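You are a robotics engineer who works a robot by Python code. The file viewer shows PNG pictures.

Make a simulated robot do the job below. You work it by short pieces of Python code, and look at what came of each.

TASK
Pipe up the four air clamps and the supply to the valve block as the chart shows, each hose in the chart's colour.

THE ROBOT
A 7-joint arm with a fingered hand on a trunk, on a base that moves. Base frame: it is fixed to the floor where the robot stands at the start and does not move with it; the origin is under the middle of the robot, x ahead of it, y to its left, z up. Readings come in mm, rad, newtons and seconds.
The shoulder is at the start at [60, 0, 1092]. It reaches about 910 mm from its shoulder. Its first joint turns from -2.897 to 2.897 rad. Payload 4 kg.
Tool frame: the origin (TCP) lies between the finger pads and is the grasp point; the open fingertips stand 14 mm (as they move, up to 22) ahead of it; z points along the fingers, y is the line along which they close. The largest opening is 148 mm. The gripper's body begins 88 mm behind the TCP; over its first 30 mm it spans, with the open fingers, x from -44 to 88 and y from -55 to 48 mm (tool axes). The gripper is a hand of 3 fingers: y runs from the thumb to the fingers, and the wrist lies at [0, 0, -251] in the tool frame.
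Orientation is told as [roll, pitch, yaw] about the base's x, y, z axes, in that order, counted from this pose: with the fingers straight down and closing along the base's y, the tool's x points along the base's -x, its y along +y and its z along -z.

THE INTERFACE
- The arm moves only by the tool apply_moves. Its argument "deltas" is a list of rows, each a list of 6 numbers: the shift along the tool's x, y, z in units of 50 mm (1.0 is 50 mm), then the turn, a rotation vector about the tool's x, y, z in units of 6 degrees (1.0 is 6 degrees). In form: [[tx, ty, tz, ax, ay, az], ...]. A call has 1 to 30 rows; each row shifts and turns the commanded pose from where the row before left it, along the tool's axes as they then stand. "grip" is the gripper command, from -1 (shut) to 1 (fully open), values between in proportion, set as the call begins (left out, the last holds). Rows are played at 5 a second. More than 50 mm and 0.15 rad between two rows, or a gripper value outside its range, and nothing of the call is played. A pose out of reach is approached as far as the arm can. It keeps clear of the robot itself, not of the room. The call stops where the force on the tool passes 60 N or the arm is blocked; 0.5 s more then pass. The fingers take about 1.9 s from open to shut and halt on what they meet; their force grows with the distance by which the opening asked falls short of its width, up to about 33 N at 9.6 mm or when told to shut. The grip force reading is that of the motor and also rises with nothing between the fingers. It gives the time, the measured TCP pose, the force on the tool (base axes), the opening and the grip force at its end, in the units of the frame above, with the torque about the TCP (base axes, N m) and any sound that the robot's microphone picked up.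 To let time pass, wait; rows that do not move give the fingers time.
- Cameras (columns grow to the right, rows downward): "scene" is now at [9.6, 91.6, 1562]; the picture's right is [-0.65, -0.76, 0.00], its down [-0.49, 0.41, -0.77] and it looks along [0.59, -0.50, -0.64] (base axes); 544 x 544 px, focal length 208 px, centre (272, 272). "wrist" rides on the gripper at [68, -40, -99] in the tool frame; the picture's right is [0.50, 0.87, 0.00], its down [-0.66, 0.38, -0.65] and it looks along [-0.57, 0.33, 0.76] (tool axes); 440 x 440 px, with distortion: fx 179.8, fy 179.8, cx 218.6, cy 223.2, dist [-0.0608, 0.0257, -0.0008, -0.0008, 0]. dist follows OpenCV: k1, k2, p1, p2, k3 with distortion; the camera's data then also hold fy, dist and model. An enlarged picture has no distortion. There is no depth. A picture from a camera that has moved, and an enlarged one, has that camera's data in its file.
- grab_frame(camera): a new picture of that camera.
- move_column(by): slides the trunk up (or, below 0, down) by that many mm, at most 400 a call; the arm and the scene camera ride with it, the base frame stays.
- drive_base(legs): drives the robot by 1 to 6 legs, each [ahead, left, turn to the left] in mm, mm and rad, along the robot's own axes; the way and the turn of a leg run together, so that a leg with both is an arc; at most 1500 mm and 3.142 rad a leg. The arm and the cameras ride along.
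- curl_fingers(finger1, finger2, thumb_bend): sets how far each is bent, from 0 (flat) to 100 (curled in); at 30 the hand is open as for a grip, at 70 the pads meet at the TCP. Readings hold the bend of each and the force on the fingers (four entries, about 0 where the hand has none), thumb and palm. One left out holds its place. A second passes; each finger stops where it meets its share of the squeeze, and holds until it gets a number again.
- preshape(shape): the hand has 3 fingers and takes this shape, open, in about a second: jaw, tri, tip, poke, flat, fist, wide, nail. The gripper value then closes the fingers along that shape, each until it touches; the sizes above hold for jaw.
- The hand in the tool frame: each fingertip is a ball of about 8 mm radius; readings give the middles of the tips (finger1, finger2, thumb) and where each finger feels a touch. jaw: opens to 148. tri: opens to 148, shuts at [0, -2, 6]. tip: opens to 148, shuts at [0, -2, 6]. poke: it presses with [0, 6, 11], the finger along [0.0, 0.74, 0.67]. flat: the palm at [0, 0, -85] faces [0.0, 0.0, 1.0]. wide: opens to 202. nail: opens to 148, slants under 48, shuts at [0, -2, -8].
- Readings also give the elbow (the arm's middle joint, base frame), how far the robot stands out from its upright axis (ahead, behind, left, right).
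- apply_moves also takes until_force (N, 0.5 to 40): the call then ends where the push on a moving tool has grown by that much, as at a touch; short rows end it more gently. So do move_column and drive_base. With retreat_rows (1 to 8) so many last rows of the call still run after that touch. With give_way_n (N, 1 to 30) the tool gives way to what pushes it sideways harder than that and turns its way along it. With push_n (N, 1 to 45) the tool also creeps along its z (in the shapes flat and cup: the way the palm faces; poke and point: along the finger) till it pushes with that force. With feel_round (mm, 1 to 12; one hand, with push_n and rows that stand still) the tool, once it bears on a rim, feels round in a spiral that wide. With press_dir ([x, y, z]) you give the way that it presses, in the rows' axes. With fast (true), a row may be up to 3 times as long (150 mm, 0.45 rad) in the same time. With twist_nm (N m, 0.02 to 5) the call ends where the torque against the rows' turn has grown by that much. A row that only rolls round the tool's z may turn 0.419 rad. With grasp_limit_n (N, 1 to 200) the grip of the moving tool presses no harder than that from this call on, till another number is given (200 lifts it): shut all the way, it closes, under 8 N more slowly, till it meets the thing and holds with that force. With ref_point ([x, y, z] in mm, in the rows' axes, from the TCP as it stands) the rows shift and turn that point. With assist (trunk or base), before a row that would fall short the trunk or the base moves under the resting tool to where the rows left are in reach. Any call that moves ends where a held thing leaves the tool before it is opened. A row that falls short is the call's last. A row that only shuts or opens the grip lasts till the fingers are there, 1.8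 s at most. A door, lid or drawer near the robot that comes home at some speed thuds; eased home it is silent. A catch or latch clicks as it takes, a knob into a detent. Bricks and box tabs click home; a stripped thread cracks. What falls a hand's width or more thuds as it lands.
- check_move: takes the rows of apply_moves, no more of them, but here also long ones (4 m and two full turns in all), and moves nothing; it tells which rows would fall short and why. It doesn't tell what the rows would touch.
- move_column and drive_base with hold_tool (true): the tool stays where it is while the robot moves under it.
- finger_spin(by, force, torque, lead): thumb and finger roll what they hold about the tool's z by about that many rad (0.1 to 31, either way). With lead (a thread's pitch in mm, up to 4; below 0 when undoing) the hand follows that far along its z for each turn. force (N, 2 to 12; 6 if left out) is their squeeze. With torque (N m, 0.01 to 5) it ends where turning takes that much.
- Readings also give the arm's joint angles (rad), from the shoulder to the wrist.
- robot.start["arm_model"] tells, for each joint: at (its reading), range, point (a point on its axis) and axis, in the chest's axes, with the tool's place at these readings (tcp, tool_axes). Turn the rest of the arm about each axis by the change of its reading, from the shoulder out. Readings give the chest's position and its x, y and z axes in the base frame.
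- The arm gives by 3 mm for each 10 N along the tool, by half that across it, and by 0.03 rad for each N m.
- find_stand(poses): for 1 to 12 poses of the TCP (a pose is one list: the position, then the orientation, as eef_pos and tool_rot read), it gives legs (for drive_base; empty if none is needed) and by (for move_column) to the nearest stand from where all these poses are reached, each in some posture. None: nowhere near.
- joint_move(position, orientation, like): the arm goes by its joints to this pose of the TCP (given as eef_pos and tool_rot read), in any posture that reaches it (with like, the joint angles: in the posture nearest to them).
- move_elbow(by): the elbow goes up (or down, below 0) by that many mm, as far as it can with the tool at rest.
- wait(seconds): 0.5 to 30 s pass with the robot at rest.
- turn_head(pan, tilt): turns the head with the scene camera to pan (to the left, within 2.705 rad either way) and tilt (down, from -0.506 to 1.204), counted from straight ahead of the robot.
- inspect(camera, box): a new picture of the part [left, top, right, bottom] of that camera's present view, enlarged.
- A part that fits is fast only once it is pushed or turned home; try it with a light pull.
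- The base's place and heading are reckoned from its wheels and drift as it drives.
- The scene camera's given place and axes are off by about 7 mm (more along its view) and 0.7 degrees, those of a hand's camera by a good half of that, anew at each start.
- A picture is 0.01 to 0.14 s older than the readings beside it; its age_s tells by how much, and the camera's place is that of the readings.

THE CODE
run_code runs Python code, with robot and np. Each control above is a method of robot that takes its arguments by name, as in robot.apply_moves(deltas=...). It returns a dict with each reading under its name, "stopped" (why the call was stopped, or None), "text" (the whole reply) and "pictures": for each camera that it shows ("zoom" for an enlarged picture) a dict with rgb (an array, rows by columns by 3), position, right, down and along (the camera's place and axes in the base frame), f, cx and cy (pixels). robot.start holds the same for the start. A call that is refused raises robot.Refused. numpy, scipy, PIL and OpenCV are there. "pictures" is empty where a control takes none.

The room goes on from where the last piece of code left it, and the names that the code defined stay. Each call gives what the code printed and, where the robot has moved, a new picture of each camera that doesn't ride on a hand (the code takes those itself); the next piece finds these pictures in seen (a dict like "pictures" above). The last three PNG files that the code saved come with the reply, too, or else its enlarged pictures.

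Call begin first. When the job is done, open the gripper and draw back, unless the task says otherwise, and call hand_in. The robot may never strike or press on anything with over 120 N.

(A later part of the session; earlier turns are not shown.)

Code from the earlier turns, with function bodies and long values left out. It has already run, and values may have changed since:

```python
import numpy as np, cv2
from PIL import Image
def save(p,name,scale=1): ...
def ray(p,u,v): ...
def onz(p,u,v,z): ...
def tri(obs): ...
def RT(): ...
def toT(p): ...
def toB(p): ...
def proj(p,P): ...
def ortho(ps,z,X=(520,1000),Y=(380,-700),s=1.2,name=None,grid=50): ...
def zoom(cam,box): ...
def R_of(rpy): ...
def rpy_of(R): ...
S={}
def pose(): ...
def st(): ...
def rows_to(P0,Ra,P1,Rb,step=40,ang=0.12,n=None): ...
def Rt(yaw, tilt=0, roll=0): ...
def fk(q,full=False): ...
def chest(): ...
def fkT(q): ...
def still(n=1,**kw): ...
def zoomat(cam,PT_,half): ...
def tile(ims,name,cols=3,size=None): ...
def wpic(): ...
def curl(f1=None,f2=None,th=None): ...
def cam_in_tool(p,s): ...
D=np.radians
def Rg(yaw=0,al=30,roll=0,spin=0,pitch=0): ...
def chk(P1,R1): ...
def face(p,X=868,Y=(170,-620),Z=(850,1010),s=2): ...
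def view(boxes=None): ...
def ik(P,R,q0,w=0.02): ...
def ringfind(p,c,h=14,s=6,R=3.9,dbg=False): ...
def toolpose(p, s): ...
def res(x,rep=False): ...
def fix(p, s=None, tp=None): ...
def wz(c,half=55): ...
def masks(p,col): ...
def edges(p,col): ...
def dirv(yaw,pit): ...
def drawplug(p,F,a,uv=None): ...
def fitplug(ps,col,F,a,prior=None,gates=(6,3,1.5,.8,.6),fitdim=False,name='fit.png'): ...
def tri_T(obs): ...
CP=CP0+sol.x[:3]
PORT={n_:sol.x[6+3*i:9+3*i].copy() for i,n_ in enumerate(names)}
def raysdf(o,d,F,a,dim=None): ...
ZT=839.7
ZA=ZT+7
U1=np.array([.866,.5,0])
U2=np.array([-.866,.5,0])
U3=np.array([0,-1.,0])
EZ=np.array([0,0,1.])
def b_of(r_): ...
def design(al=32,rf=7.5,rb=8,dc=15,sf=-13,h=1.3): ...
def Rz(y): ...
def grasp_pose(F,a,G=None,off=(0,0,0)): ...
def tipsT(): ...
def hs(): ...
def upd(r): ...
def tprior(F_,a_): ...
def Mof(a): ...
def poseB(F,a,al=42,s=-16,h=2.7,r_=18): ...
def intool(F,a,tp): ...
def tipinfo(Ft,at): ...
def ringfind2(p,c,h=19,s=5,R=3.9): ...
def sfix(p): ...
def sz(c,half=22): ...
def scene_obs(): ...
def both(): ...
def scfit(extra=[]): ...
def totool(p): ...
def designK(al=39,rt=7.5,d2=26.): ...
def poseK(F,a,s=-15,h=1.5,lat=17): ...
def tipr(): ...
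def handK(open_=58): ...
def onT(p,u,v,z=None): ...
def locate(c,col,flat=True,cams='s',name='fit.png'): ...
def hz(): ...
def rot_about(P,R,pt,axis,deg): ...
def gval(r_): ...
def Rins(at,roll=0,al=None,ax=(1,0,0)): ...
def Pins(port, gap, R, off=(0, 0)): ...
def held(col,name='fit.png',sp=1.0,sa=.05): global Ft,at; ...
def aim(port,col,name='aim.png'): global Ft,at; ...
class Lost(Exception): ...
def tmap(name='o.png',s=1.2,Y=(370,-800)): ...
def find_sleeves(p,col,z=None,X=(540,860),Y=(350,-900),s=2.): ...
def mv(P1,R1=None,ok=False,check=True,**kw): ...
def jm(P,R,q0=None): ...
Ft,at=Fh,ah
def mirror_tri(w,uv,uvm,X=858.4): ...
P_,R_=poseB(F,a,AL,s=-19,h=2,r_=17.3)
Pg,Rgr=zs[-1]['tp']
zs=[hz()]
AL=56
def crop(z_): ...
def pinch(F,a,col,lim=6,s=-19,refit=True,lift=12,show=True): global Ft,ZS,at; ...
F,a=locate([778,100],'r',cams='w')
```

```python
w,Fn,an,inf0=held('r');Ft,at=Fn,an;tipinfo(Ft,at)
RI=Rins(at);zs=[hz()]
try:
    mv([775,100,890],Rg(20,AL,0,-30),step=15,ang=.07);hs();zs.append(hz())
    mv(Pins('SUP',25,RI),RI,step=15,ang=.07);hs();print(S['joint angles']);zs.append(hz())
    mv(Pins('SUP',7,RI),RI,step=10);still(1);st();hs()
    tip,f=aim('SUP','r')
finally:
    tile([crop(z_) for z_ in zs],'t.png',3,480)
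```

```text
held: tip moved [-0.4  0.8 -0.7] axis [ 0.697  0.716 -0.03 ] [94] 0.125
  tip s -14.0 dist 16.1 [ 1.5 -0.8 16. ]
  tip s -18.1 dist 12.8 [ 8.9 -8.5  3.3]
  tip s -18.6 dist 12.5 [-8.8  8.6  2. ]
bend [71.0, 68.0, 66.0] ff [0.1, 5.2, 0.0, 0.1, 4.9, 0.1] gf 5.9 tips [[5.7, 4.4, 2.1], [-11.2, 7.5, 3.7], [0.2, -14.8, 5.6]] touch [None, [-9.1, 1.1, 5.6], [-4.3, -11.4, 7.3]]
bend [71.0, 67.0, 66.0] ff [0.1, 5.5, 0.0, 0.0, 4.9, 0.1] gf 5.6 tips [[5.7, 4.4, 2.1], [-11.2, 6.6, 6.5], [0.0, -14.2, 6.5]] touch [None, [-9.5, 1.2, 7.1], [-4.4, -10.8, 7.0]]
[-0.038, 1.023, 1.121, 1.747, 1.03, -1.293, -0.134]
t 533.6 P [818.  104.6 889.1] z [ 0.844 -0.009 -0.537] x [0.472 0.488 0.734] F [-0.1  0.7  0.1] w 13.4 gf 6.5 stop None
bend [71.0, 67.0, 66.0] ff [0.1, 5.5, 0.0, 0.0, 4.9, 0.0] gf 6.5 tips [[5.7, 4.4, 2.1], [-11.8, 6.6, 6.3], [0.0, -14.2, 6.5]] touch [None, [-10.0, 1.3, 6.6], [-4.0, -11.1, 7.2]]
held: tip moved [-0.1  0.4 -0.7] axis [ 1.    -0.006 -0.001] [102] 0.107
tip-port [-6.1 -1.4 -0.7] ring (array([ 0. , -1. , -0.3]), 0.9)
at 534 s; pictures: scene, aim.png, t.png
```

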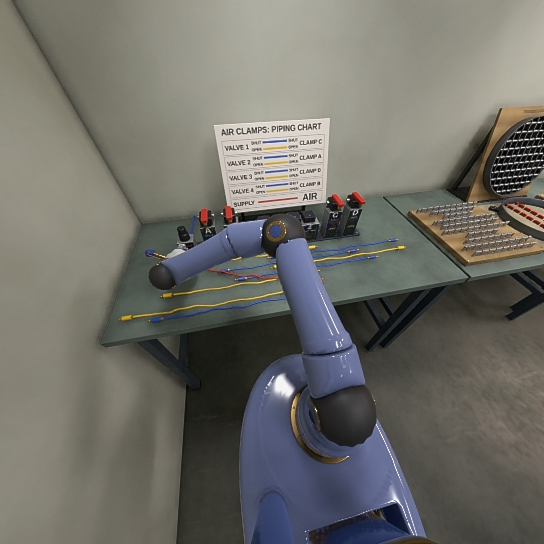

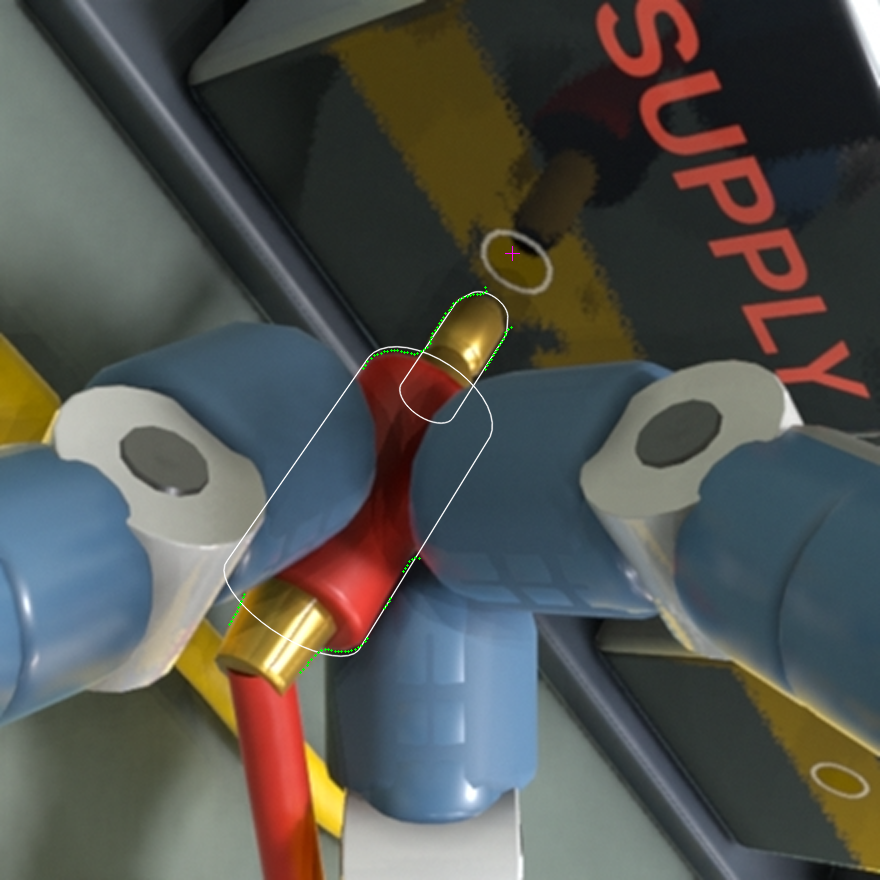

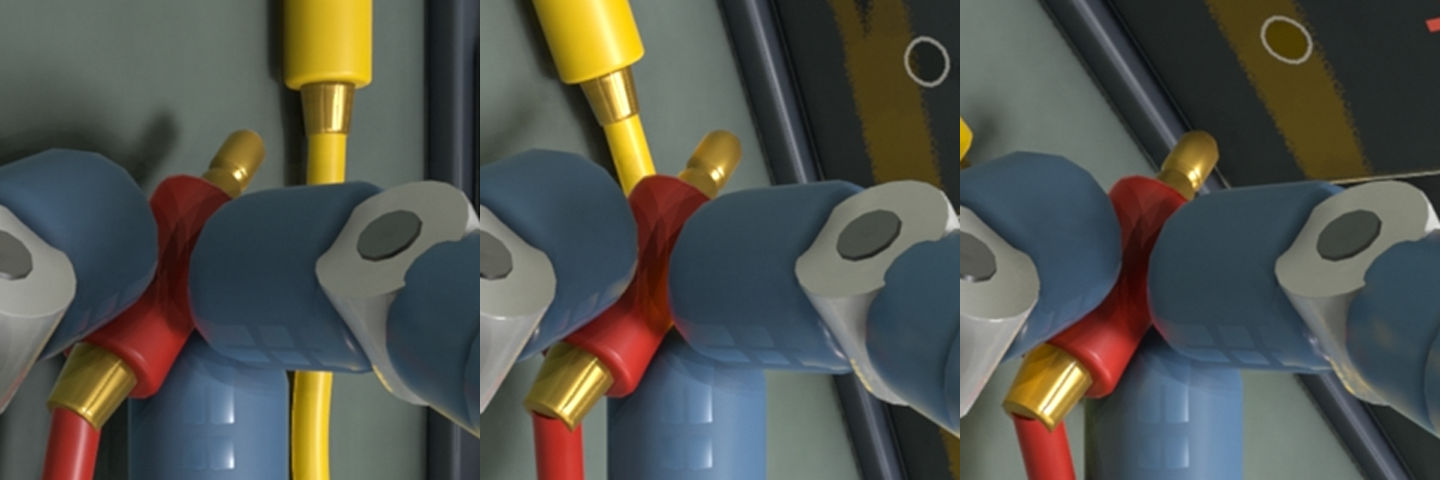

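```python
def snd(r): return [l for l in r['text'].split('\n') if any(k in l for k in('sound','click','hear','thud'))]
P1,R1=pose();zs=[]
def rel(dv,n,**kw):
    R=pose()[1];row=list(R.T@np.array(dv,float)/n/50)+[0,0,0]
    return upd(robot.apply_moves(deltas=[[float(x) for x in row]]*n,**kw))
for k in range(3):
    r=rel([6,0.15,0.15] if k==0 else [5,0,0],4,until_force=3);st();hs();print(pose()[0]-P1,snd(r));zs.append(hz())
    if r['stopped']:break
tile(zs,'t.png',3,560)
```

```text
t 534.7 P [824.4 104.9 891.1] z [ 0.844 -0.009 -0.537] x [0.472 0.488 0.734] F [-0.2  0.8  0. ] w 14.0 gf 5.7 stop None
bend [71.0, 67.0, 66.0] ff [0.0, 5.3, 0.0, 0.0, 4.9, 0.1] gf 5.7 tips [[5.7, 4.4, 2.1], [-11.8, 6.6, 6.3], [-0.3, -14.3, 4.6]] touch [None, [-9.8, 1.3, 6.5], [-3.9, -9.9, 6.1]]
[6.475 0.347 2.   ] []
t 536.3 P [827.9 105.  890.2] z [ 0.844 -0.007 -0.537] x [0.471 0.489 0.734] F [-1.8 -0.6 -0.6] w 14.0 gf 6.4 stop None
bend [71.0, 67.0, 66.0] ff [0.1, 4.9, 0.1, 0.1, 5.3, 0.1] gf 6.4 tips [[5.7, 4.4, 2.1], [-12.1, 6.0, 5.2], [-0.3, -14.3, 4.6]] touch [None, [-9.6, -0.1, 6.0], [-3.5, -9.8, 7.3]]
[9.929 0.394 1.1  ] []
t 537.6 P [831.9 105.  889.3] z [ 0.844 -0.009 -0.537] x [0.472 0.488 0.734] F [-0.5 -0.   0.1] w 13.9 gf 6.2 stop stopped in row 4: the force on the tool changed by as much as was asked; the commanded pose now lies on the row's line, as far along as the tool got
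bend [71.0, 68.0, 66.0] ff [0.0, 4.3, 0.0, 0.1, 4.9, 0.0] gf 6.2 tips [[5.7, 4.4, 2.1], [-10.8, 7.4, 4.2], [-0.3, -14.3, 4.6]] touch [None, [-10.4, 1.0, 6.4], [-4.6, -10.5, 5.4]]
[13.921  0.452  0.2  ] []
at 538 s; pictures: scene, t.png
```

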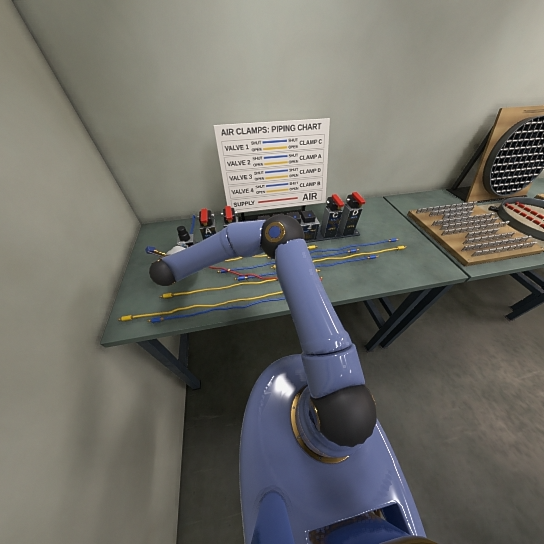

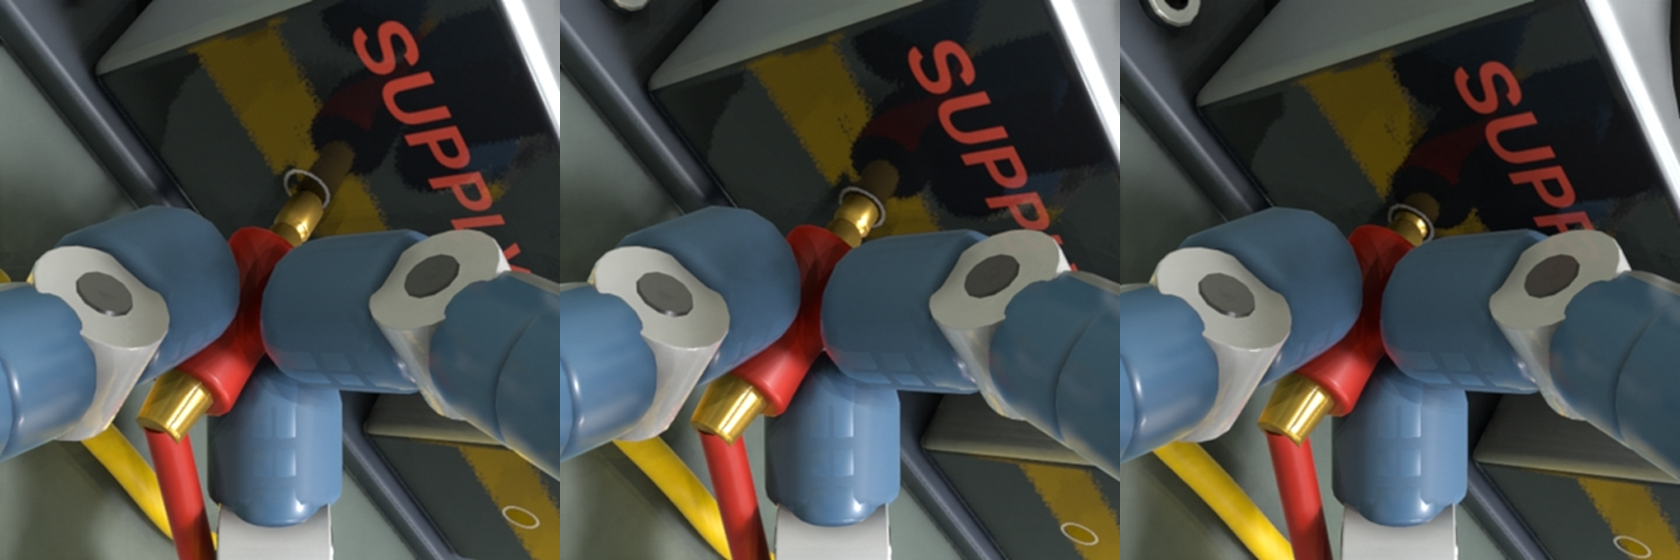

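```python
zs=[]
for k in range(3):
    r=rel([3.5,0,0],3,until_force=9);st();hs();print(pose()[0]-P1,snd(r));zs.append(hz())
    if r['stopped']:break
print(r['text'])
tile(zs,'t.png',3,560)
```

```text
t 538.7 P [834.  105.7 888.7] z [ 0.844 -0.007 -0.537] x [0.471 0.489 0.734] F [-3.5  1.7  1.5] w 15.3 gf 5.8 stop None
bend [70.0, 68.0, 65.0] ff [0.0, 4.0, 0.0, 0.1, 4.4, 0.1] gf 5.8 tips [[9.5, 5.0, 3.3], [-11.0, 6.1, 4.7], [0.2, -15.1, 5.2]] touch [None, [-9.8, 0.1, 6.2], [-4.0, -10.3, 6.7]]
[16.026  1.123 -0.4  ] []
t 539.7 P [834.6 105.6 889.7] z [ 0.843 -0.007 -0.539] x [0.472 0.49  0.733] F [-7.7 -0.2  0.8] w 13.9 gf 6.3 stop None
bend [71.0, 68.0, 66.0] ff [0.0, 6.0, 0.0, 0.0, 6.7, 0.0] gf 6.3 tips [[6.4, 4.1, 2.4], [-11.0, 6.1, 4.7], [0.0, -14.6, 5.8]] touch [None, [-9.7, 0.3, 6.1], [-3.8, -9.7, 5.6]]
[16.603  1.041  0.6  ] []
t 540.6 P [838.2 105.8 890.6] z [ 0.843 -0.005 -0.537] x [0.471 0.489 0.735] F [-6.3  0.5  2.5] w 13.5 gf 6.2 stop None
bend [71.0, 68.0, 66.0] ff [0.0, 5.4, 0.0, 0.1, 5.5, 0.0] gf 6.2 tips [[6.4, 4.1, 2.4], [-8.9, 5.1, 5.1], [0.0, -14.6, 5.8]] touch [None, [-10.4, 1.3, 7.8], [-4.1, -10.5, 6.7]]
[20.202  1.259  1.5  ] []
time: 540.6
eef_pos: [813.3, -228.6, 890.6]
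tool_rot: [0.657, 0.825, -2.737]
force: [-5.6, 2.9, 2.5]
moment: [0.03, 0.06, 0.0]
gripper_width: 13.5
grasp_force: 6.2
shape: jaw
bend: [71.0, 68.0, 66.0]
finger forces: [0.0, 5.4, 0.0, 0.1, 5.5, 0.0]
fingertips: [[6.4, 4.1, 2.4], [-8.9, 5.1, 5.1], [0.0, -14.6, 5.8]]
touch: [-, [-10.4, 1.3, 7.8], [-4.1, -10.5, 6.7]]
joint angles: [-0.045, 1.052, 1.091, 1.621, 1.031, -1.218, -0.208]
elbow: [433.9, -381.1, 1146.5]
joints allow a turn about the tool's z of: [4.014, -2.967]
trunk travel left (down, up): [-429.0, 161.0]
robot x, y, heading: [84.8, -288.8, -0.402]
stands out: [666.0, 316.0, 432.0, 297.0]
chest position: [84.1, -284.7, 994.0]
chest axes: [[0.9216, -0.3882, 0.0006], [0.3882, 0.9216, -0.0001], [-0.0005, 0.0003, 1.0]]
head pan, tilt: [-0.201, 0.852]
at 541 s; pictures: scene, t.png
```

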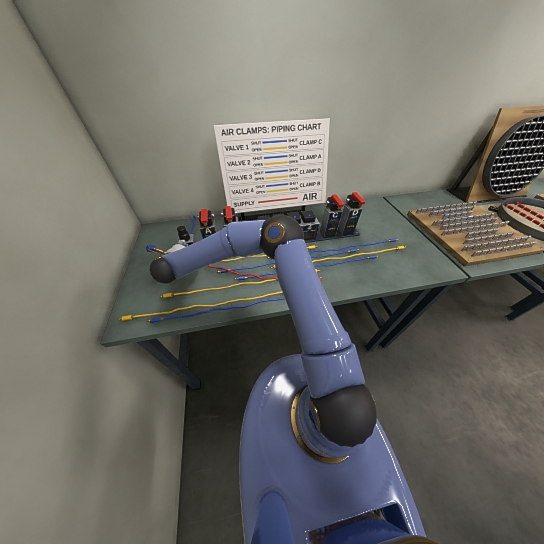

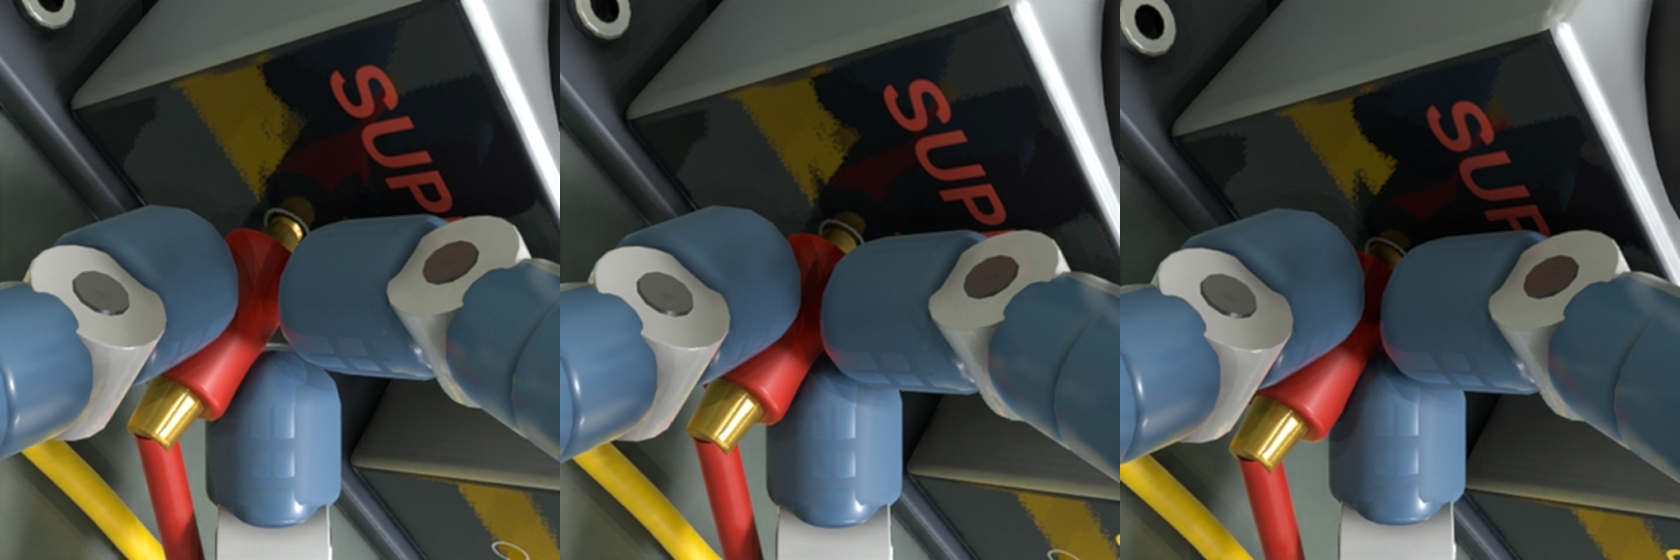

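```python
zs=[]
rel([-2.5,0,-0.5],1);st()
still(1,grip=gval(20));still(1);st();hs();zs.append(hz())
def pprior(port): return lambda F_,a_:np.r_[(F_[1:]-PORT[port][1:])/1.0,a_[1:]/.05]
def depth(port,col,z=None,g0=4):
    z=z or hz();F_,a_,inf=fitplug([z],col,PORT[port]-[g0,0,0],np.array([1.,0,0]),prior=pprior(port),gates=(4,2,1,.6),name=None)
    print('gap',round(PORT[port][0]-F_[0],1),'off',(F_-PORT[port])[1:].round(1),'axis',a_.round(3),inf['n'],inf['rms']);return F_,a_,inf['ims'][0]
F,a,im=depth('SUP','r',zs[-1]);Image.fromarray(im).save('aim.png')
```

```text
t 541.0 P [837.7 105.7 890.2] z [ 0.844 -0.006 -0.536] x [0.471 0.489 0.735] F [-2.9  1.6  4.4] w 12.9 gf 6.2 stop None
t 543.9 P [837.  107.1 890.2] z [ 0.844 -0.006 -0.536] x [0.471 0.489 0.735] F [-1.  -0.4 -0.3] w 22.8 gf 0.0 stop None
bend [65.0, 64.0, 64.0] ff [2.4, 0.0, 0.0, 0.0, 0.1, 0.0] gf 0.0 tips [[14.6, 8.3, 5.2], [-16.9, 10.1, 6.4], [-0.7, -19.6, 6.5]] touch [[19.6, 11.0, 11.0], None, None]
gap 5.0 off [-0.1 -0.1] axis [ 1.    -0.007  0.014] [159] 0.109
at 544 s; pictures: scene, aim.png
```

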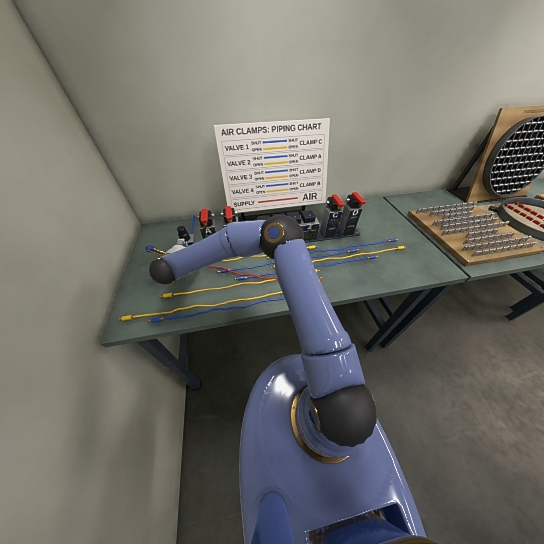

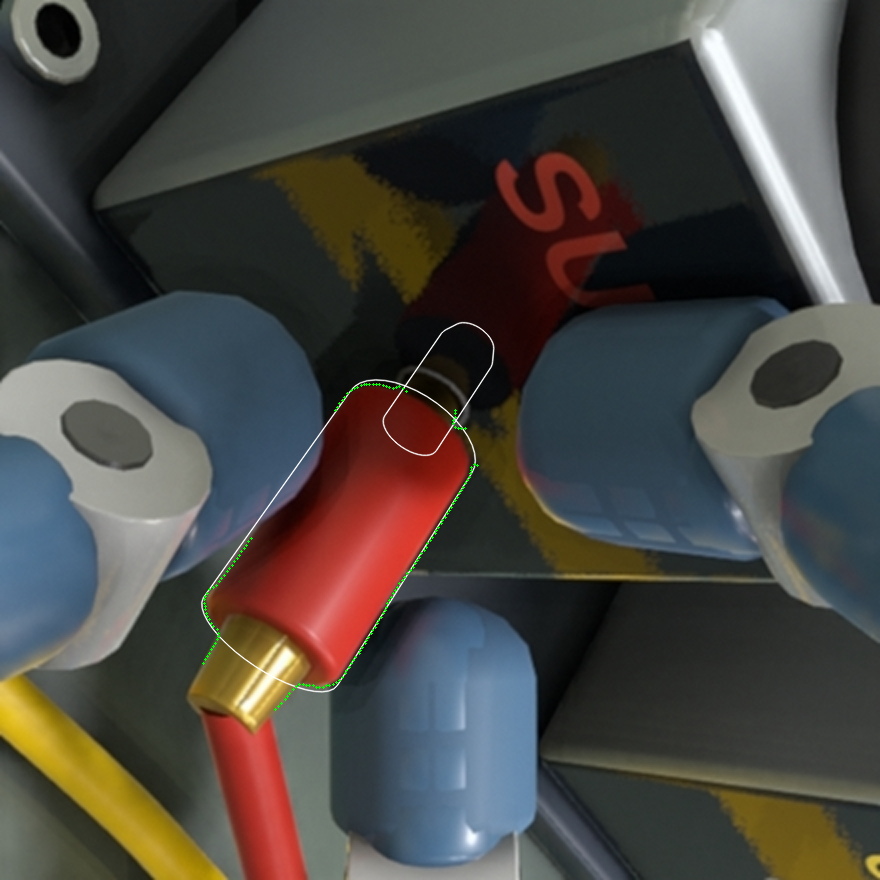

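```python
P_,R_=poseB(F,np.array([1.,0,0]),58,s=-21.5,h=-4,r_=14)
mv(P_+[0,0,3],R_,n=2);mv(P_,R_,n=1);print(pose()[0]-P_);hs()
still(1,grip=-1,grasp_limit_n=25);still(2);st();hs();zs=[hz()];print((tipsT()-F).round(1))
P1=pose()[0]
for k in range(4):
    r=rel([3,0,0],3,until_force=12);st();hs();print(pose()[0]-P1,snd(r));zs.append(hz())
    if r['stopped'] or snd(r) or toT(S['force'])[0]<-20:break
depth('SUP','r',zs[-1])
tile([crop(z_) for z_ in zs],'t.png',3,480)
```

```text
[-1.486  0.653 -0.946]
bend [63.0, 64.0, 64.0] ff [0.1, 0.0, 0.0, 0.0, 0.1, 0.1] gf 0.0 tips [[17.9, 10.5, 6.1], [-16.9, 10.1, 6.4], [-0.7, -19.6, 6.5]] touch None
t 547.1 P [828.8 107.3 884.2] z [ 0.849  0.002 -0.528] x [0.456 0.503 0.735] F [0.6 0.4 3.5] w 10.7 gf 24.8 stop None
bend [68.0, 67.0, 67.0] ff [19.9, 22.1, 0.0, 0.1, 23.0, 0.1] gf 24.8 tips [[9.4, 6.3, 5.8], [-9.6, 8.6, 6.4], [0.4, -11.3, 5.1]] touch [[8.4, 5.8, 12.9], [-6.9, 4.7, 4.9], [-1.1, -6.9, 4.1]]
[[-13.8  -0.6  12.7]
 [-21.3 -12.2  -0.6]
 [-23.2  10.1  -1. ]]
t 548.1 P [829.2 107.6 884.6] z [ 0.848 -0.    -0.531] x [0.459 0.503 0.733] F [-4.4  0.2  3.3] w 10.9 gf 25.3 stop None
bend [68.0, 67.0, 67.0] ff [19.6, 23.2, 0.1, 0.0, 23.6, 0.1] gf 25.3 tips [[9.4, 6.3, 5.8], [-10.8, 7.8, 6.1], [0.4, -11.3, 5.1]] touch [[7.0, 5.9, 12.1], [-7.1, 5.2, 5.0], [-1.0, -6.8, 4.2]]
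[0.422 0.287 0.4  ] []
t 549.2 P [830.  108.7 886. ] z [ 0.846  0.001 -0.534] x [0.461 0.503 0.731] F [-9.5 -2.   2.4] w 11.2 gf 25.2 stop None
bend [69.0, 67.0, 67.0] ff [18.9, 25.1, 0.0, 0.1, 23.9, 0.0] gf 25.2 tips [[9.4, 6.3, 5.8], [-10.8, 7.8, 6.1], [0.0, -10.6, 4.7]] touch [[7.6, 6.2, 12.0], [-7.9, 5.1, 5.2], [-1.1, -6.3, 3.9]]
[1.255 1.398 1.8  ] []
t 549.9 P [830.5 108.9 886. ] z [ 0.846  0.002 -0.534] x [0.46  0.504 0.731] F [-13.8  -2.1   4.3] w 11.5 gf 25.0 stop None
bend [69.0, 67.0, 67.0] ff [20.2, 26.1, 0.1, 0.0, 24.7, 0.0] gf 25.0 tips [[9.3, 6.6, 4.9], [-10.8, 7.8, 6.1], [0.2, -11.8, 4.6]] touch [[7.3, 6.0, 11.9], [-8.7, 5.0, 5.2], [-2.9, -7.5, 4.3]]
[1.715 1.593 1.8  ] []
t 550.9 P [832.9 109.5 885.5] z [ 0.845  0.004 -0.535] x [0.46  0.504 0.731] F [-18.8  -1.8   2.9] w 11.1 gf 24.8 stop None
bend [69.0, 67.0, 67.0] ff [19.7, 27.8, 0.0, 0.0, 25.4, 0.0] gf 24.8 tips [[8.7, 5.4, 3.8], [-12.1, 7.5, 6.1], [0.2, -11.8, 4.6]] touch [[6.6, 5.7, 12.0], [-7.8, 4.0, 5.1], [-2.2, -7.0, 5.2]]
[4.174 2.197 1.3  ] []
gap 2.8 off [-0.3 -0.1] axis [ 0.999  0.025 -0.027] [42] 0.08
at 551 s; pictures: scene, t.png
```

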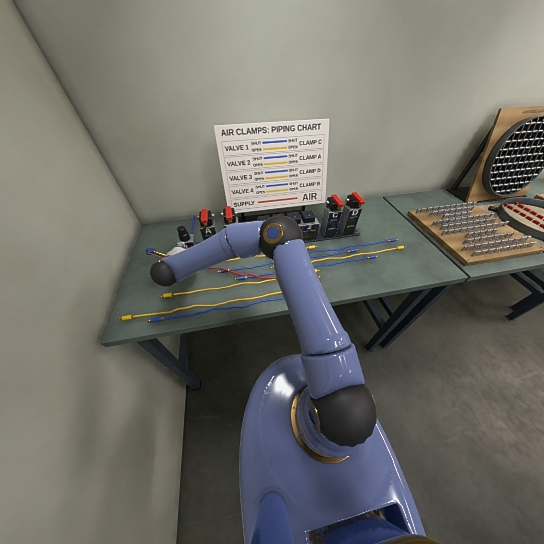

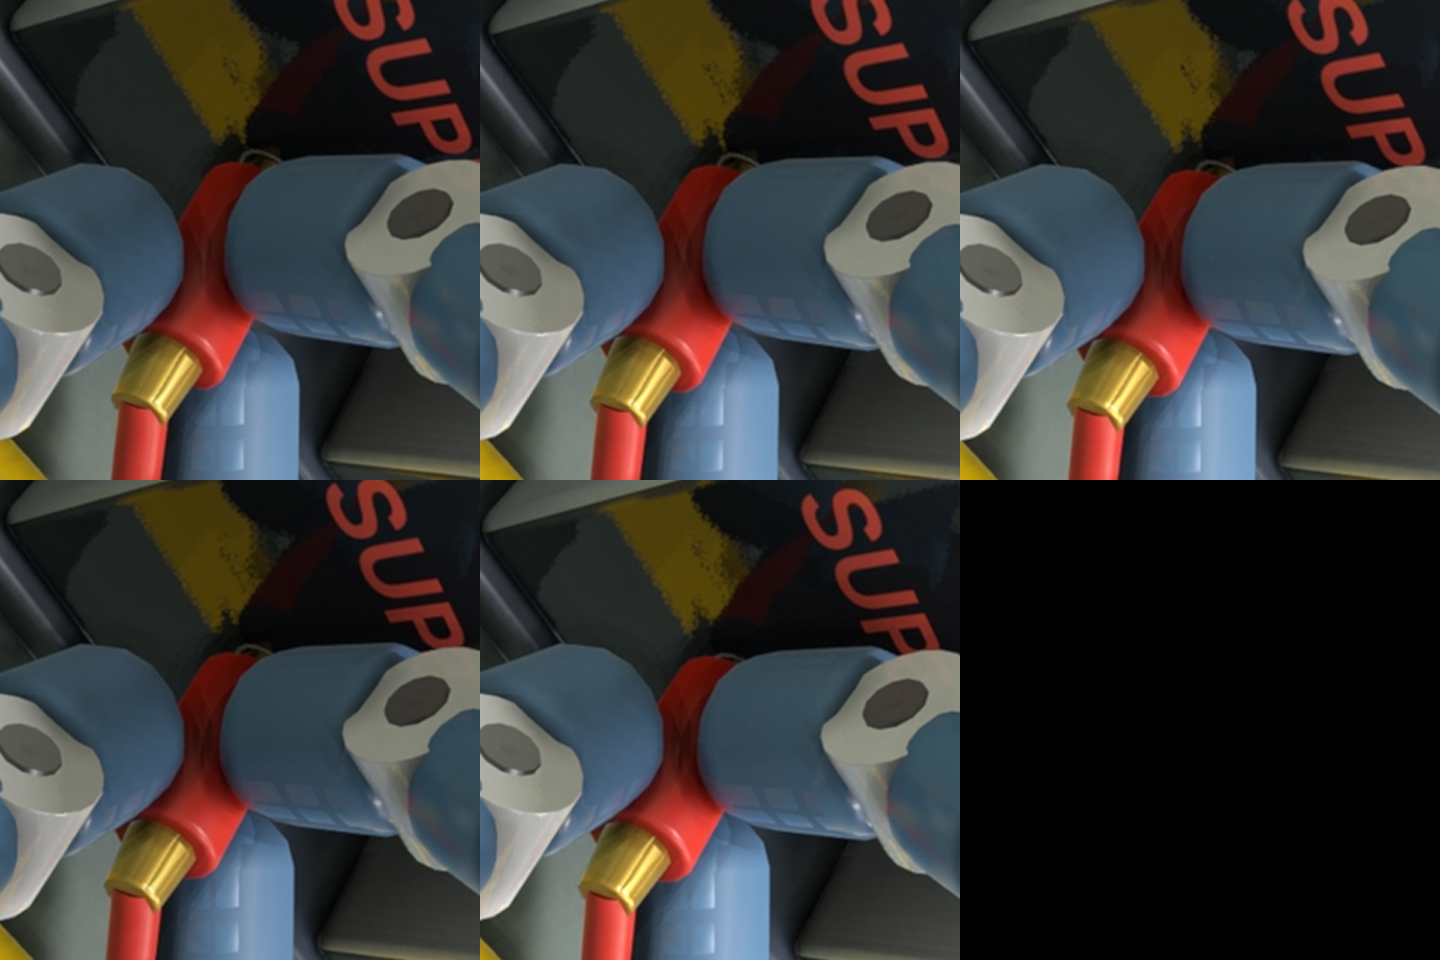

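```python
zs=[]
for k in range(4):
    r=rel([3,-0.4,0],3,until_force=12);st();hs();print(pose()[0]-P1,snd(r));zs.append(hz());depth('SUP','r',zs[-1],2)
    if r['stopped'] or snd(r) or toT(S['force'])[0]<-32:break
print(r['text'])
tile([crop(z_) for z_ in zs],'t.png',2,560)
```

```text
t 551.8 P [833.2 109.5 885.8] z [ 0.844  0.002 -0.536] x [0.463 0.503 0.73 ] F [-21.4  -2.7   1.2] w 11.2 gf 24.7 stop None
bend [70.0, 67.0, 67.0] ff [18.4, 28.7, 0.1, 0.0, 25.0, 0.1] gf 24.7 tips [[8.2, 5.9, 4.0], [-12.3, 7.1, 5.5], [0.2, -11.8, 4.6]] touch [[5.2, 5.5, 11.6], [-8.9, 3.2, 4.4], [-1.9, -8.0, 5.2]]
[4.397 2.183 1.6  ] []
gap 3.1 off [ 0.1 -0.1] axis [ 1.     0.022 -0.015] [26] 0.268
t 552.6 P [836.9 108.5 886.4] z [ 0.845  0.004 -0.535] x [0.46  0.505 0.73 ] F [-19.7  -0.9   3.1] w 11.7 gf 25.4 stop None
bend [70.0, 67.0, 67.0] ff [20.6, 27.8, 0.0, 0.1, 25.4, 0.0] gf 25.4 tips [[7.6, 5.7, 3.6], [-12.3, 7.1, 5.5], [0.2, -11.8, 4.6]] touch [[5.3, 4.7, 11.8], [-8.5, 3.5, 5.0], [-1.7, -7.9, 5.3]]
[8.148 1.27  2.2  ] ['heard: snap']
gap 1.6 off [ 1.3 -1. ] axis [ 0.994  0.088 -0.061] [33] 0.165
time: 552.6
eef_pos: [813.2, -225.6, 886.4]
tool_rot: [0.67, 0.819, -2.71]
force: [-18.5, 6.8, 3.1]
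moment: [-0.01, 0.0, -0.03]
gripper_width: 11.7
grasp_force: 25.4
shape: jaw
bend: [70.0, 67.0, 67.0]
finger forces: [20.6, 27.8, 0.0, 0.1, 25.4, 0.0]
fingertips: [[7.6, 5.7, 3.6], [-12.3, 7.1, 5.5], [0.2, -11.8, 4.6]]
touch: [[5.3, 4.7, 11.8], [-8.5, 3.5, 5.0], [-1.7, -7.9, 5.3]]
joint angles: [-0.052, 1.054, 1.073, 1.623, 1.021, -1.203, -0.208]
elbow: [434.6, -381.7, 1147.5]
joints allow a turn about the tool's z of: [4.014, -2.967]
trunk travel left (down, up): [-429.0, 161.0]
robot x, y, heading: [84.7, -288.7, -0.402]
stands out: [667.0, 316.0, 434.0, 297.0]
chest position: [84.3, -285.6, 993.5]
chest axes: [[0.9217, -0.3879, 0.0018], [0.3879, 0.9217, 0.0001], [-0.0017, 0.0006, 1.0]]
head pan, tilt: [-0.201, 0.852]
heard: snap
at 553 s; pictures: scene, t.png
```

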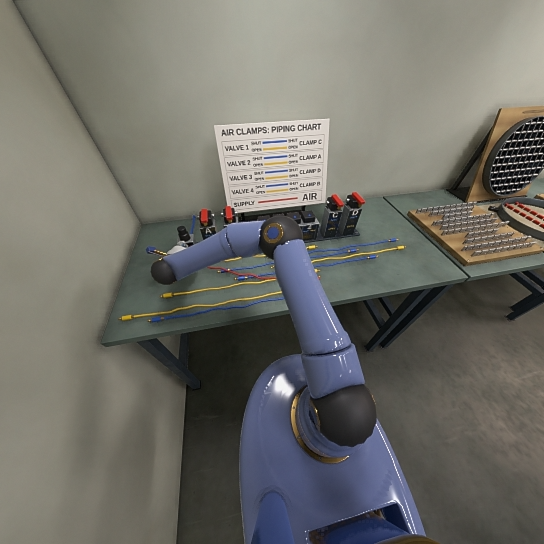

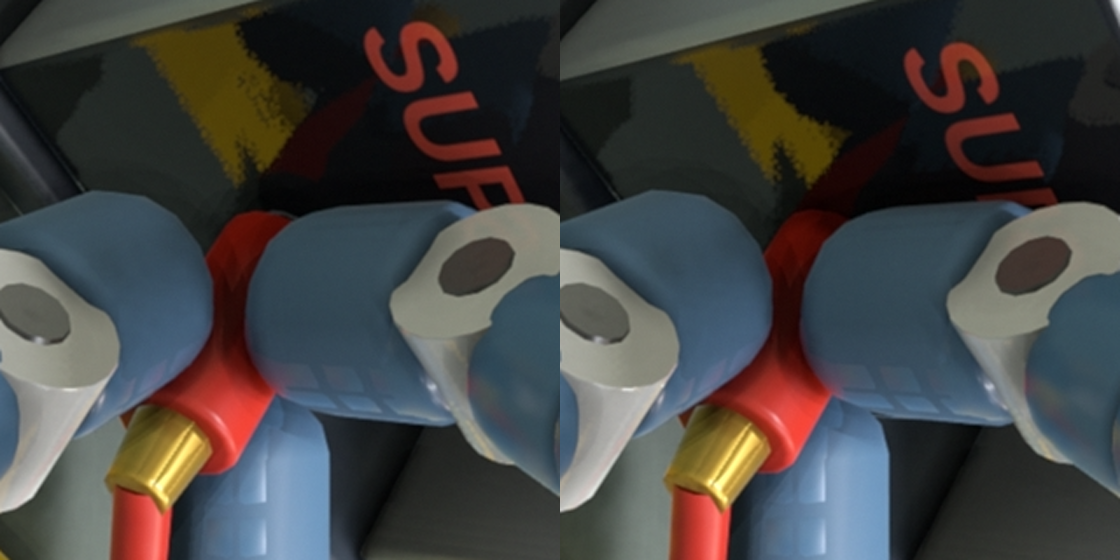

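```python
rel([-8,0,-0.5],4);st()
for k in range(4):
    f=toT(S['force'])
    if f[0]>4:break
    r=rel([-2,0,0],2);st();print(snd(r))
rel([1.5,0,0],1);st()
still(1,grip=gval(18.5));still(1);st();hs()
rel([-6,0,3],2);z=hz();F,a,im=depth('SUP','r',z,1);Image.fromarray(im).save('aim.png')
rel([-25,0,30],4);st()
```

```text
t 553.7 P [836.2 108.8 885.8] z [ 0.848  0.002 -0.53 ] x [0.458 0.503 0.733] F [-4.5  1.4  2.8] w 11.6 gf 24.9 stop None
t 554.2 P [835.9 108.8 885.7] z [ 0.849  0.002 -0.529] x [0.456 0.503 0.734] F [-1.5  0.8  4.4] w 11.8 gf 24.6 stop None
[]
t 554.9 P [836.3 108.6 885.4] z [ 0.85   0.003 -0.527] x [0.455 0.501 0.737] F [3.7 2.  4.8] w 11.7 gf 25.0 stop None
[]
t 555.6 P [835.4 107.2 884.9] z [ 0.851  0.002 -0.524] x [0.453 0.501 0.737] F [7.5 1.6 4.6] w 11.7 gf 25.3 stop None
[]
t 556.1 P [835.7 107.3 885. ] z [ 0.851  0.002 -0.524] x [0.453 0.501 0.737] F [ 2.5 -0.1  4.3] w 11.7 gf 25.1 stop None
t 558.2 P [835.6 107.5 884.9] z [ 0.851  0.003 -0.524] x [0.452 0.502 0.737] F [-0.3  0.4  0.3] w 21.2 gf 0.3 stop None
bend [64.0, 63.0, 64.0] ff [0.1, 0.0, 0.0, 0.0, 0.1, 0.0] gf 0.3 tips [[15.5, 9.5, 6.8], [-17.8, 10.0, 6.0], [-0.4, -18.4, 6.5]] touch None
gap -0.0 off [0.3 0.4] axis [ 1.     0.003 -0.025] [129] 0.103
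t 560.3 P [803.7 107.1 915.7] z [ 0.847  0.003 -0.532] x [0.459 0.499 0.735] F [-0.1  0.7 -0.1] w 20.8 gf 0.1 stop None
at 560 s; pictures: scene, aim.png
```

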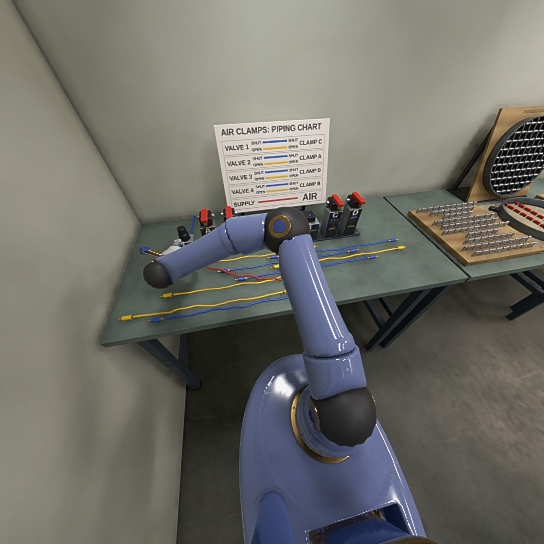

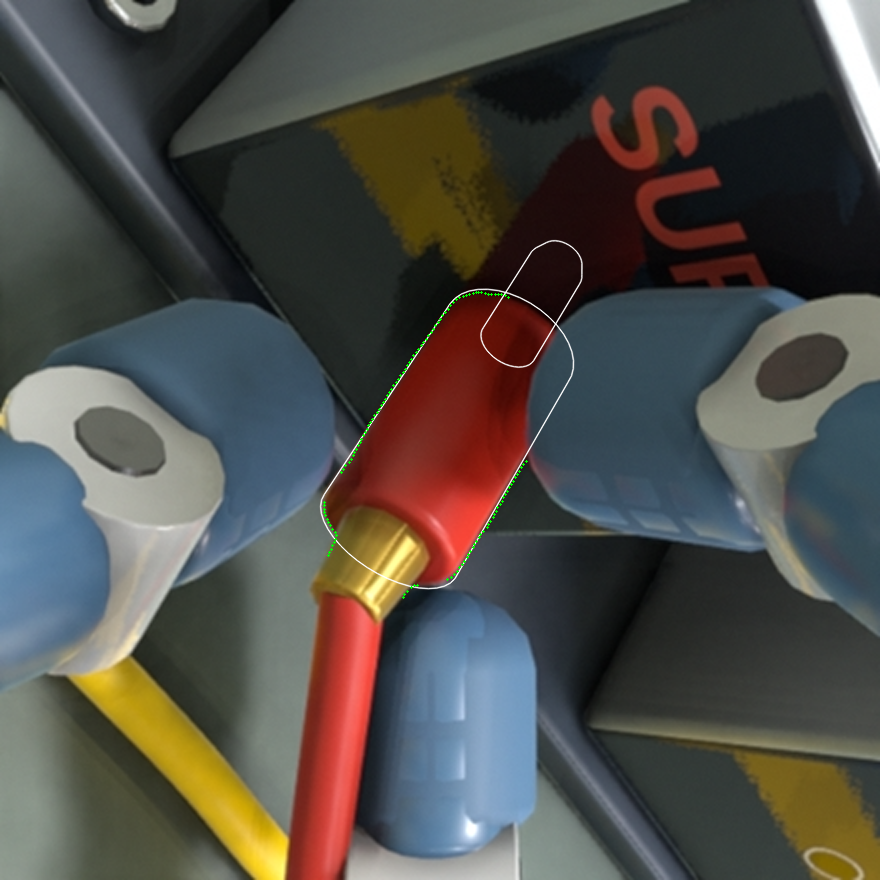

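```python
def jq(): print('q',S['joint angles'],'elbow',toT(S['elbow']).round())
mv([770,80,970],Rg(0,35,0,-30));jq()
mv([760,-300,980],Rg(0,30,0,-30));jq()
mv([740,-640,980],Rg(-30,30,0,-30));jq()
zs_=tmap()
```

```text
q [0.113, 0.89, 1.37, 1.545, 1.662, -1.309, -0.663] elbow [ 519. -222. 1199.]
q [1.278, 0.997, 1.778, 1.927, 1.812, -1.152, -1.307] elbow [ 365. -485. 1184.]
q [1.482, 1.115, 1.618, 1.381, 1.77, -1.234, -1.6] elbow [ 315. -527. 1144.]
at 566 s; pictures: scene, o.png
```

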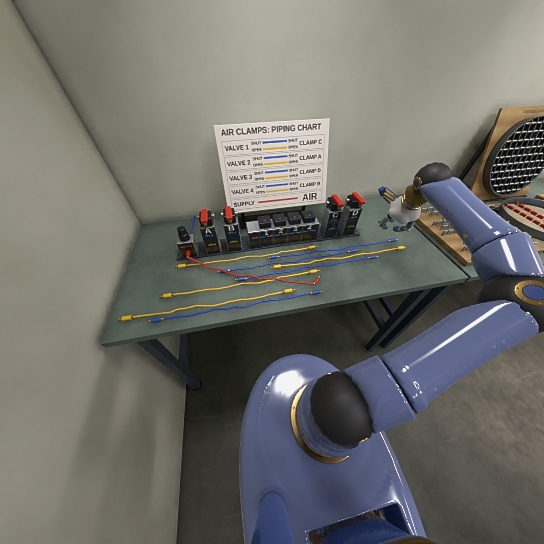

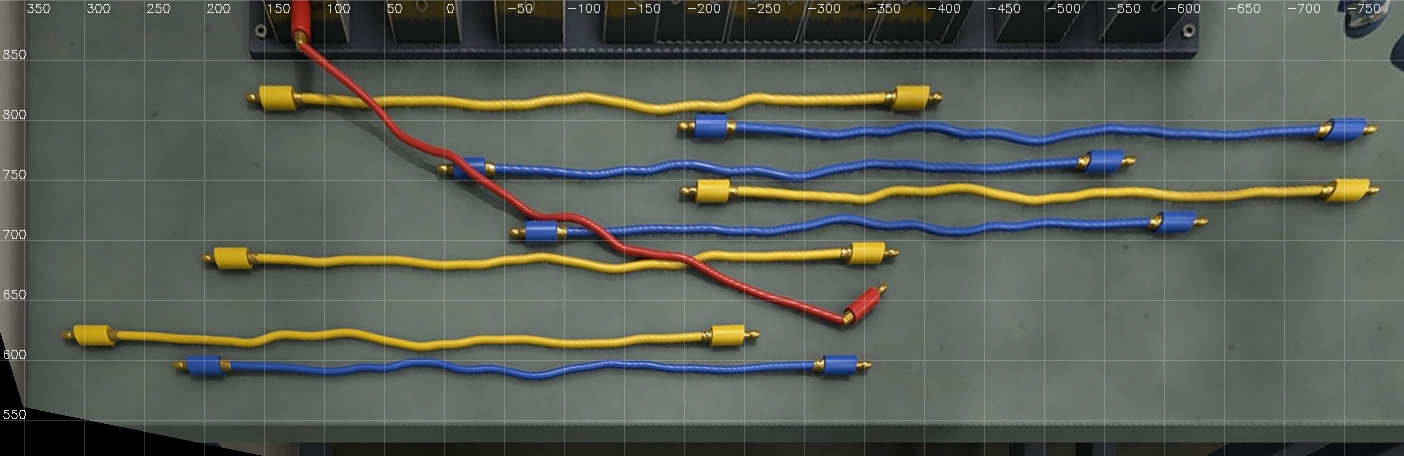

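```python
def fingers(P,R,r_=20.5):
    out=[]
    for U in (U1,U2,U3):
        pts=np.array([U*r_+6*EZ,U*(r_+17)-13*EZ,U*(r_*.7+35.5)-45*EZ,U*40-95*EZ]);out.append(P+pts@R.T)
    return out
def foot(F,a,al=None,s=-19,name='foot.png',src=None):
    P_,R_=poseB(F,a,al or AL,s=s,h=2,r_=17.3);sc=4;X=(F[0]-110,F[0]+110);Y=(F[1]+110,F[1]-110)
    o=ortho(src or [sz(F,45),sz(F,25)],ZA-2,X,Y,sc,grid=0)
    px=lambda p:(int((Y[0]-p[1])*sc),int((X[1]-p[0])*sc))
    for f in fingers(P_,R_):
        for p,rr in zip(f[:3],(9,9.5,11)):
            h=p[2]-rr-ZT
            cv2.circle(o,px(p),int(rr*sc),(255,255,255) if h<15 else (150,150,150),1,cv2.LINE_AA);cv2.putText(o,'%d'%h,px(p),0,.5,(255,255,255),1)
        for i in range(2):cv2.line(o,px(f[i]),px(f[i+1]),(255,255,255),1)
    c=P_+R_@CP;cv2.circle(o,px(c),15*sc,(255,0,255),1);cv2.putText(o,'%d'%(c[2]-15-ZT),px(c),0,.5,(255,0,255),1)
    Image.fromarray(o).save(name);return o
F,a=locate([652,-358],'r');foot(F,a,50);
```

```text
plug [ 651.3 -356.6  846.7] yaw -49.3 pitch -0.1 [143] 0.124
at 566 s; pictures: fit.png, foot.png
```

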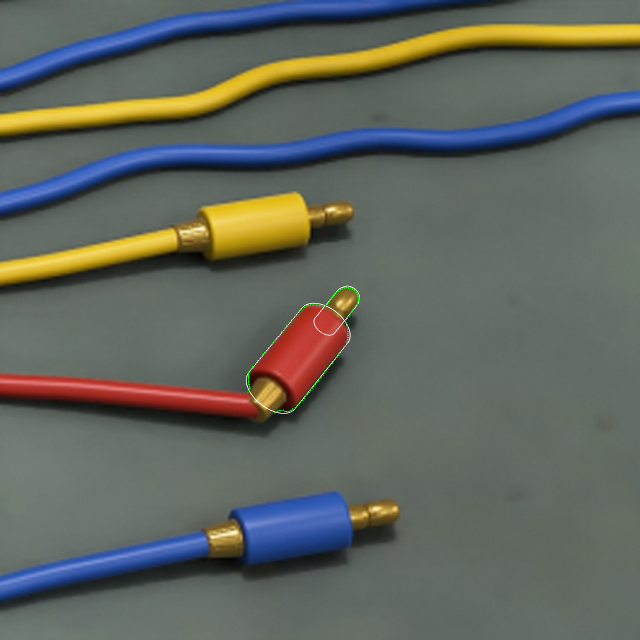

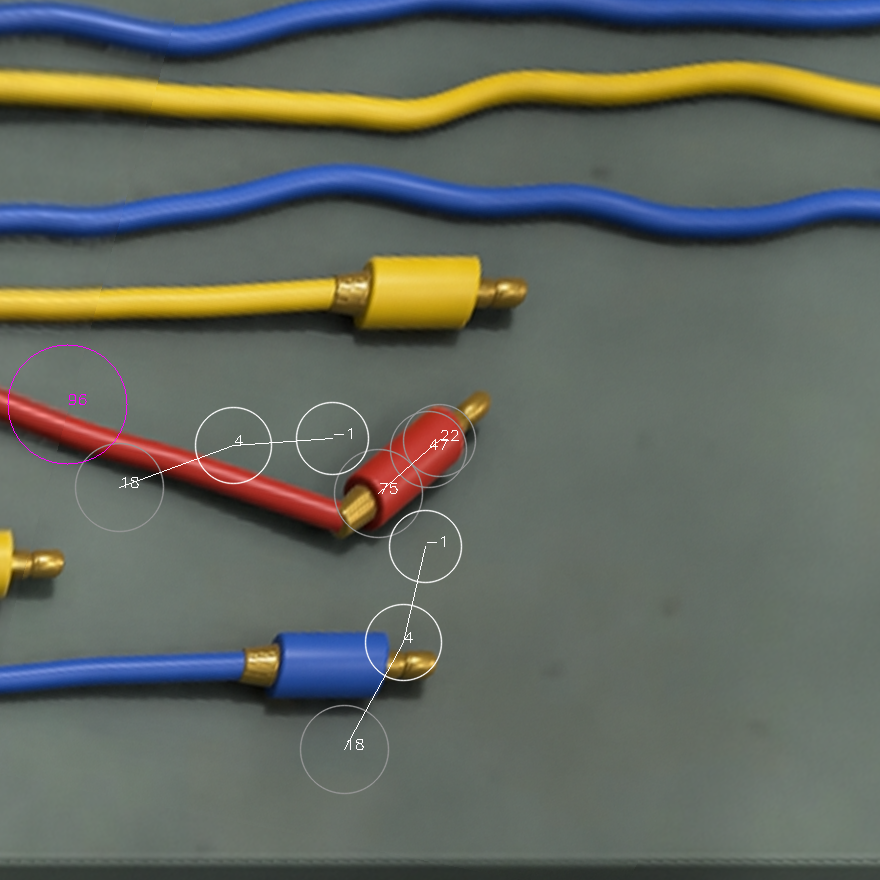

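```python
def hose_at(c,col,src=None,rad=25):
    # centre line of a hose of that colour near c, on the bench
    p=src or sz(np.r_[c[:2],ZT+3],22);s=3.;X=(c[0]-rad,c[0]+rad);Y=(c[1]+rad,c[1]-rad)
    o=ortho(p,ZT+3.5,X,Y,s,grid=0).astype(np.float32);R_,G_,B_=o[...,0],o[...,1],o[...,2];V=o.max(2)+8
    m={'r':((R_-G_)/V>0.4),'y':((R_-B_)/V>0.5)&((R_-G_)/V<0.35),'b':((B_-G_)/V>0.3)&(B_>R_)}[col]&(V>45)
    n,lab=cv2.connectedComponents(m.astype(np.uint8));best=None
    for i in range(1,n):
        rr,cc=np.nonzero(lab==i)
        if len(rr)<200:continue
        pts=np.c_[X[1]-rr/s,Y[0]-cc/s];dd=np.linalg.norm(pts-c[:2],axis=1).min()
        if best is None or dd<best[0]:best=(dd,pts)
    pts=best[1];q=pts[np.linalg.norm(pts-c[:2],axis=1).argmin()];pts=pts[np.linalg.norm(pts-q,axis=1)<16];m_=pts.mean(0);d=np.linalg.eigh(np.cov(pts.T))[1][:,1]
    return m_,np.degrees(np.arctan2(d[1],d[0]))
def RAof(yaw,cam=100):
    best=min(range(-6,7),key=lambda k:abs(yaw+90+60*k-cam));return Rg(yaw+60*best,0,0,0)
def grab(c,yaw,cam=100,r0=17):
    RA=RAof(yaw,cam);n_=np.array([-np.sin(D(yaw)),np.cos(D(yaw)),0]);lat=np.array([RA@U@n_ for U in(U1,U2,U3)]);sg=np.sign(lat[np.abs(lat).argmax()])
    PA=np.array([c[0],c[1],ZT+15.3])-n_*sg*3
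    still(1,grip=gval(r0),grasp_limit_n=200);mv(PA+[0,0,60],RA);mv(PA+[0,0,14],RA)
    r=mv(PA+[0,0,-5],RA,step=2.5,until_force=2.5);print('down',(pose()[0]-PA).round(1))
    mv(pose()[0]+[0,0,0.8],RA,n=1)
    still(1,grip=-1,grasp_limit_n=6);still(2);hs();return RA
def letgo(up=50):
    still(1,grip=gval(16),grasp_limit_n=200);still(1);mv(pose()[0]+[0,0,up])
c,yw=hose_at(np.array([595,120]),'b');print(c,yw)
mv([720,-300,980],Rg(0,15,0,0));jq();mv([620,100,930],RAof(yw));jq()
RA=grab(c,yw);P=pose()[0]
mv(P+[0,0,3],RA,ok=True);mv(P+[0,60,3],RA,step=12,ok=True);hs();mv(P+[0,60,1],RA,ok=True);letgo(60);jq()
```

```text
[592.726 120.239] 83.99119109504394
q [1.196, 1.014, 1.799, 1.799, 1.99, -1.435, -1.92] elbow [ 389. -480. 1178.]
q [0.068, 0.995, 1.482, 1.518, 2.152, -1.527, -1.625] elbow [ 533. -213. 1173.]
STOP stopped in row 8: the force on the tool changed by as much as was asked; the commanded pose now lies on the row's line, as far along as the tool got
down [ 1.7 -0.7  0.4]
bend [70.0, 68.0, 70.0] ff [0.1, 1.1, 0.0, 0.0, 0.0, 0.1] gf 5.3 tips [[6.1, 4.0, 6.7], [-9.1, 5.0, 8.2], [0.0, -8.5, 7.7]] touch [None, [-8.7, 2.7, 16.7], None]
bend [70.0, 70.0, 70.0] ff [0.1, 0.0, 0.0, 0.1, 0.1, 0.0] gf 6.0 tips [[3.2, 4.0, 7.6], [-5.2, 3.6, 6.7], [-0.9, -6.8, 7.2]] touch None
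q [-0.187, 1.049, 1.405, 1.33, 2.117, -1.552, -1.567] elbow [ 534. -140. 1154.]
at 583 s; pictures: scene, 1004_zoom.png
```

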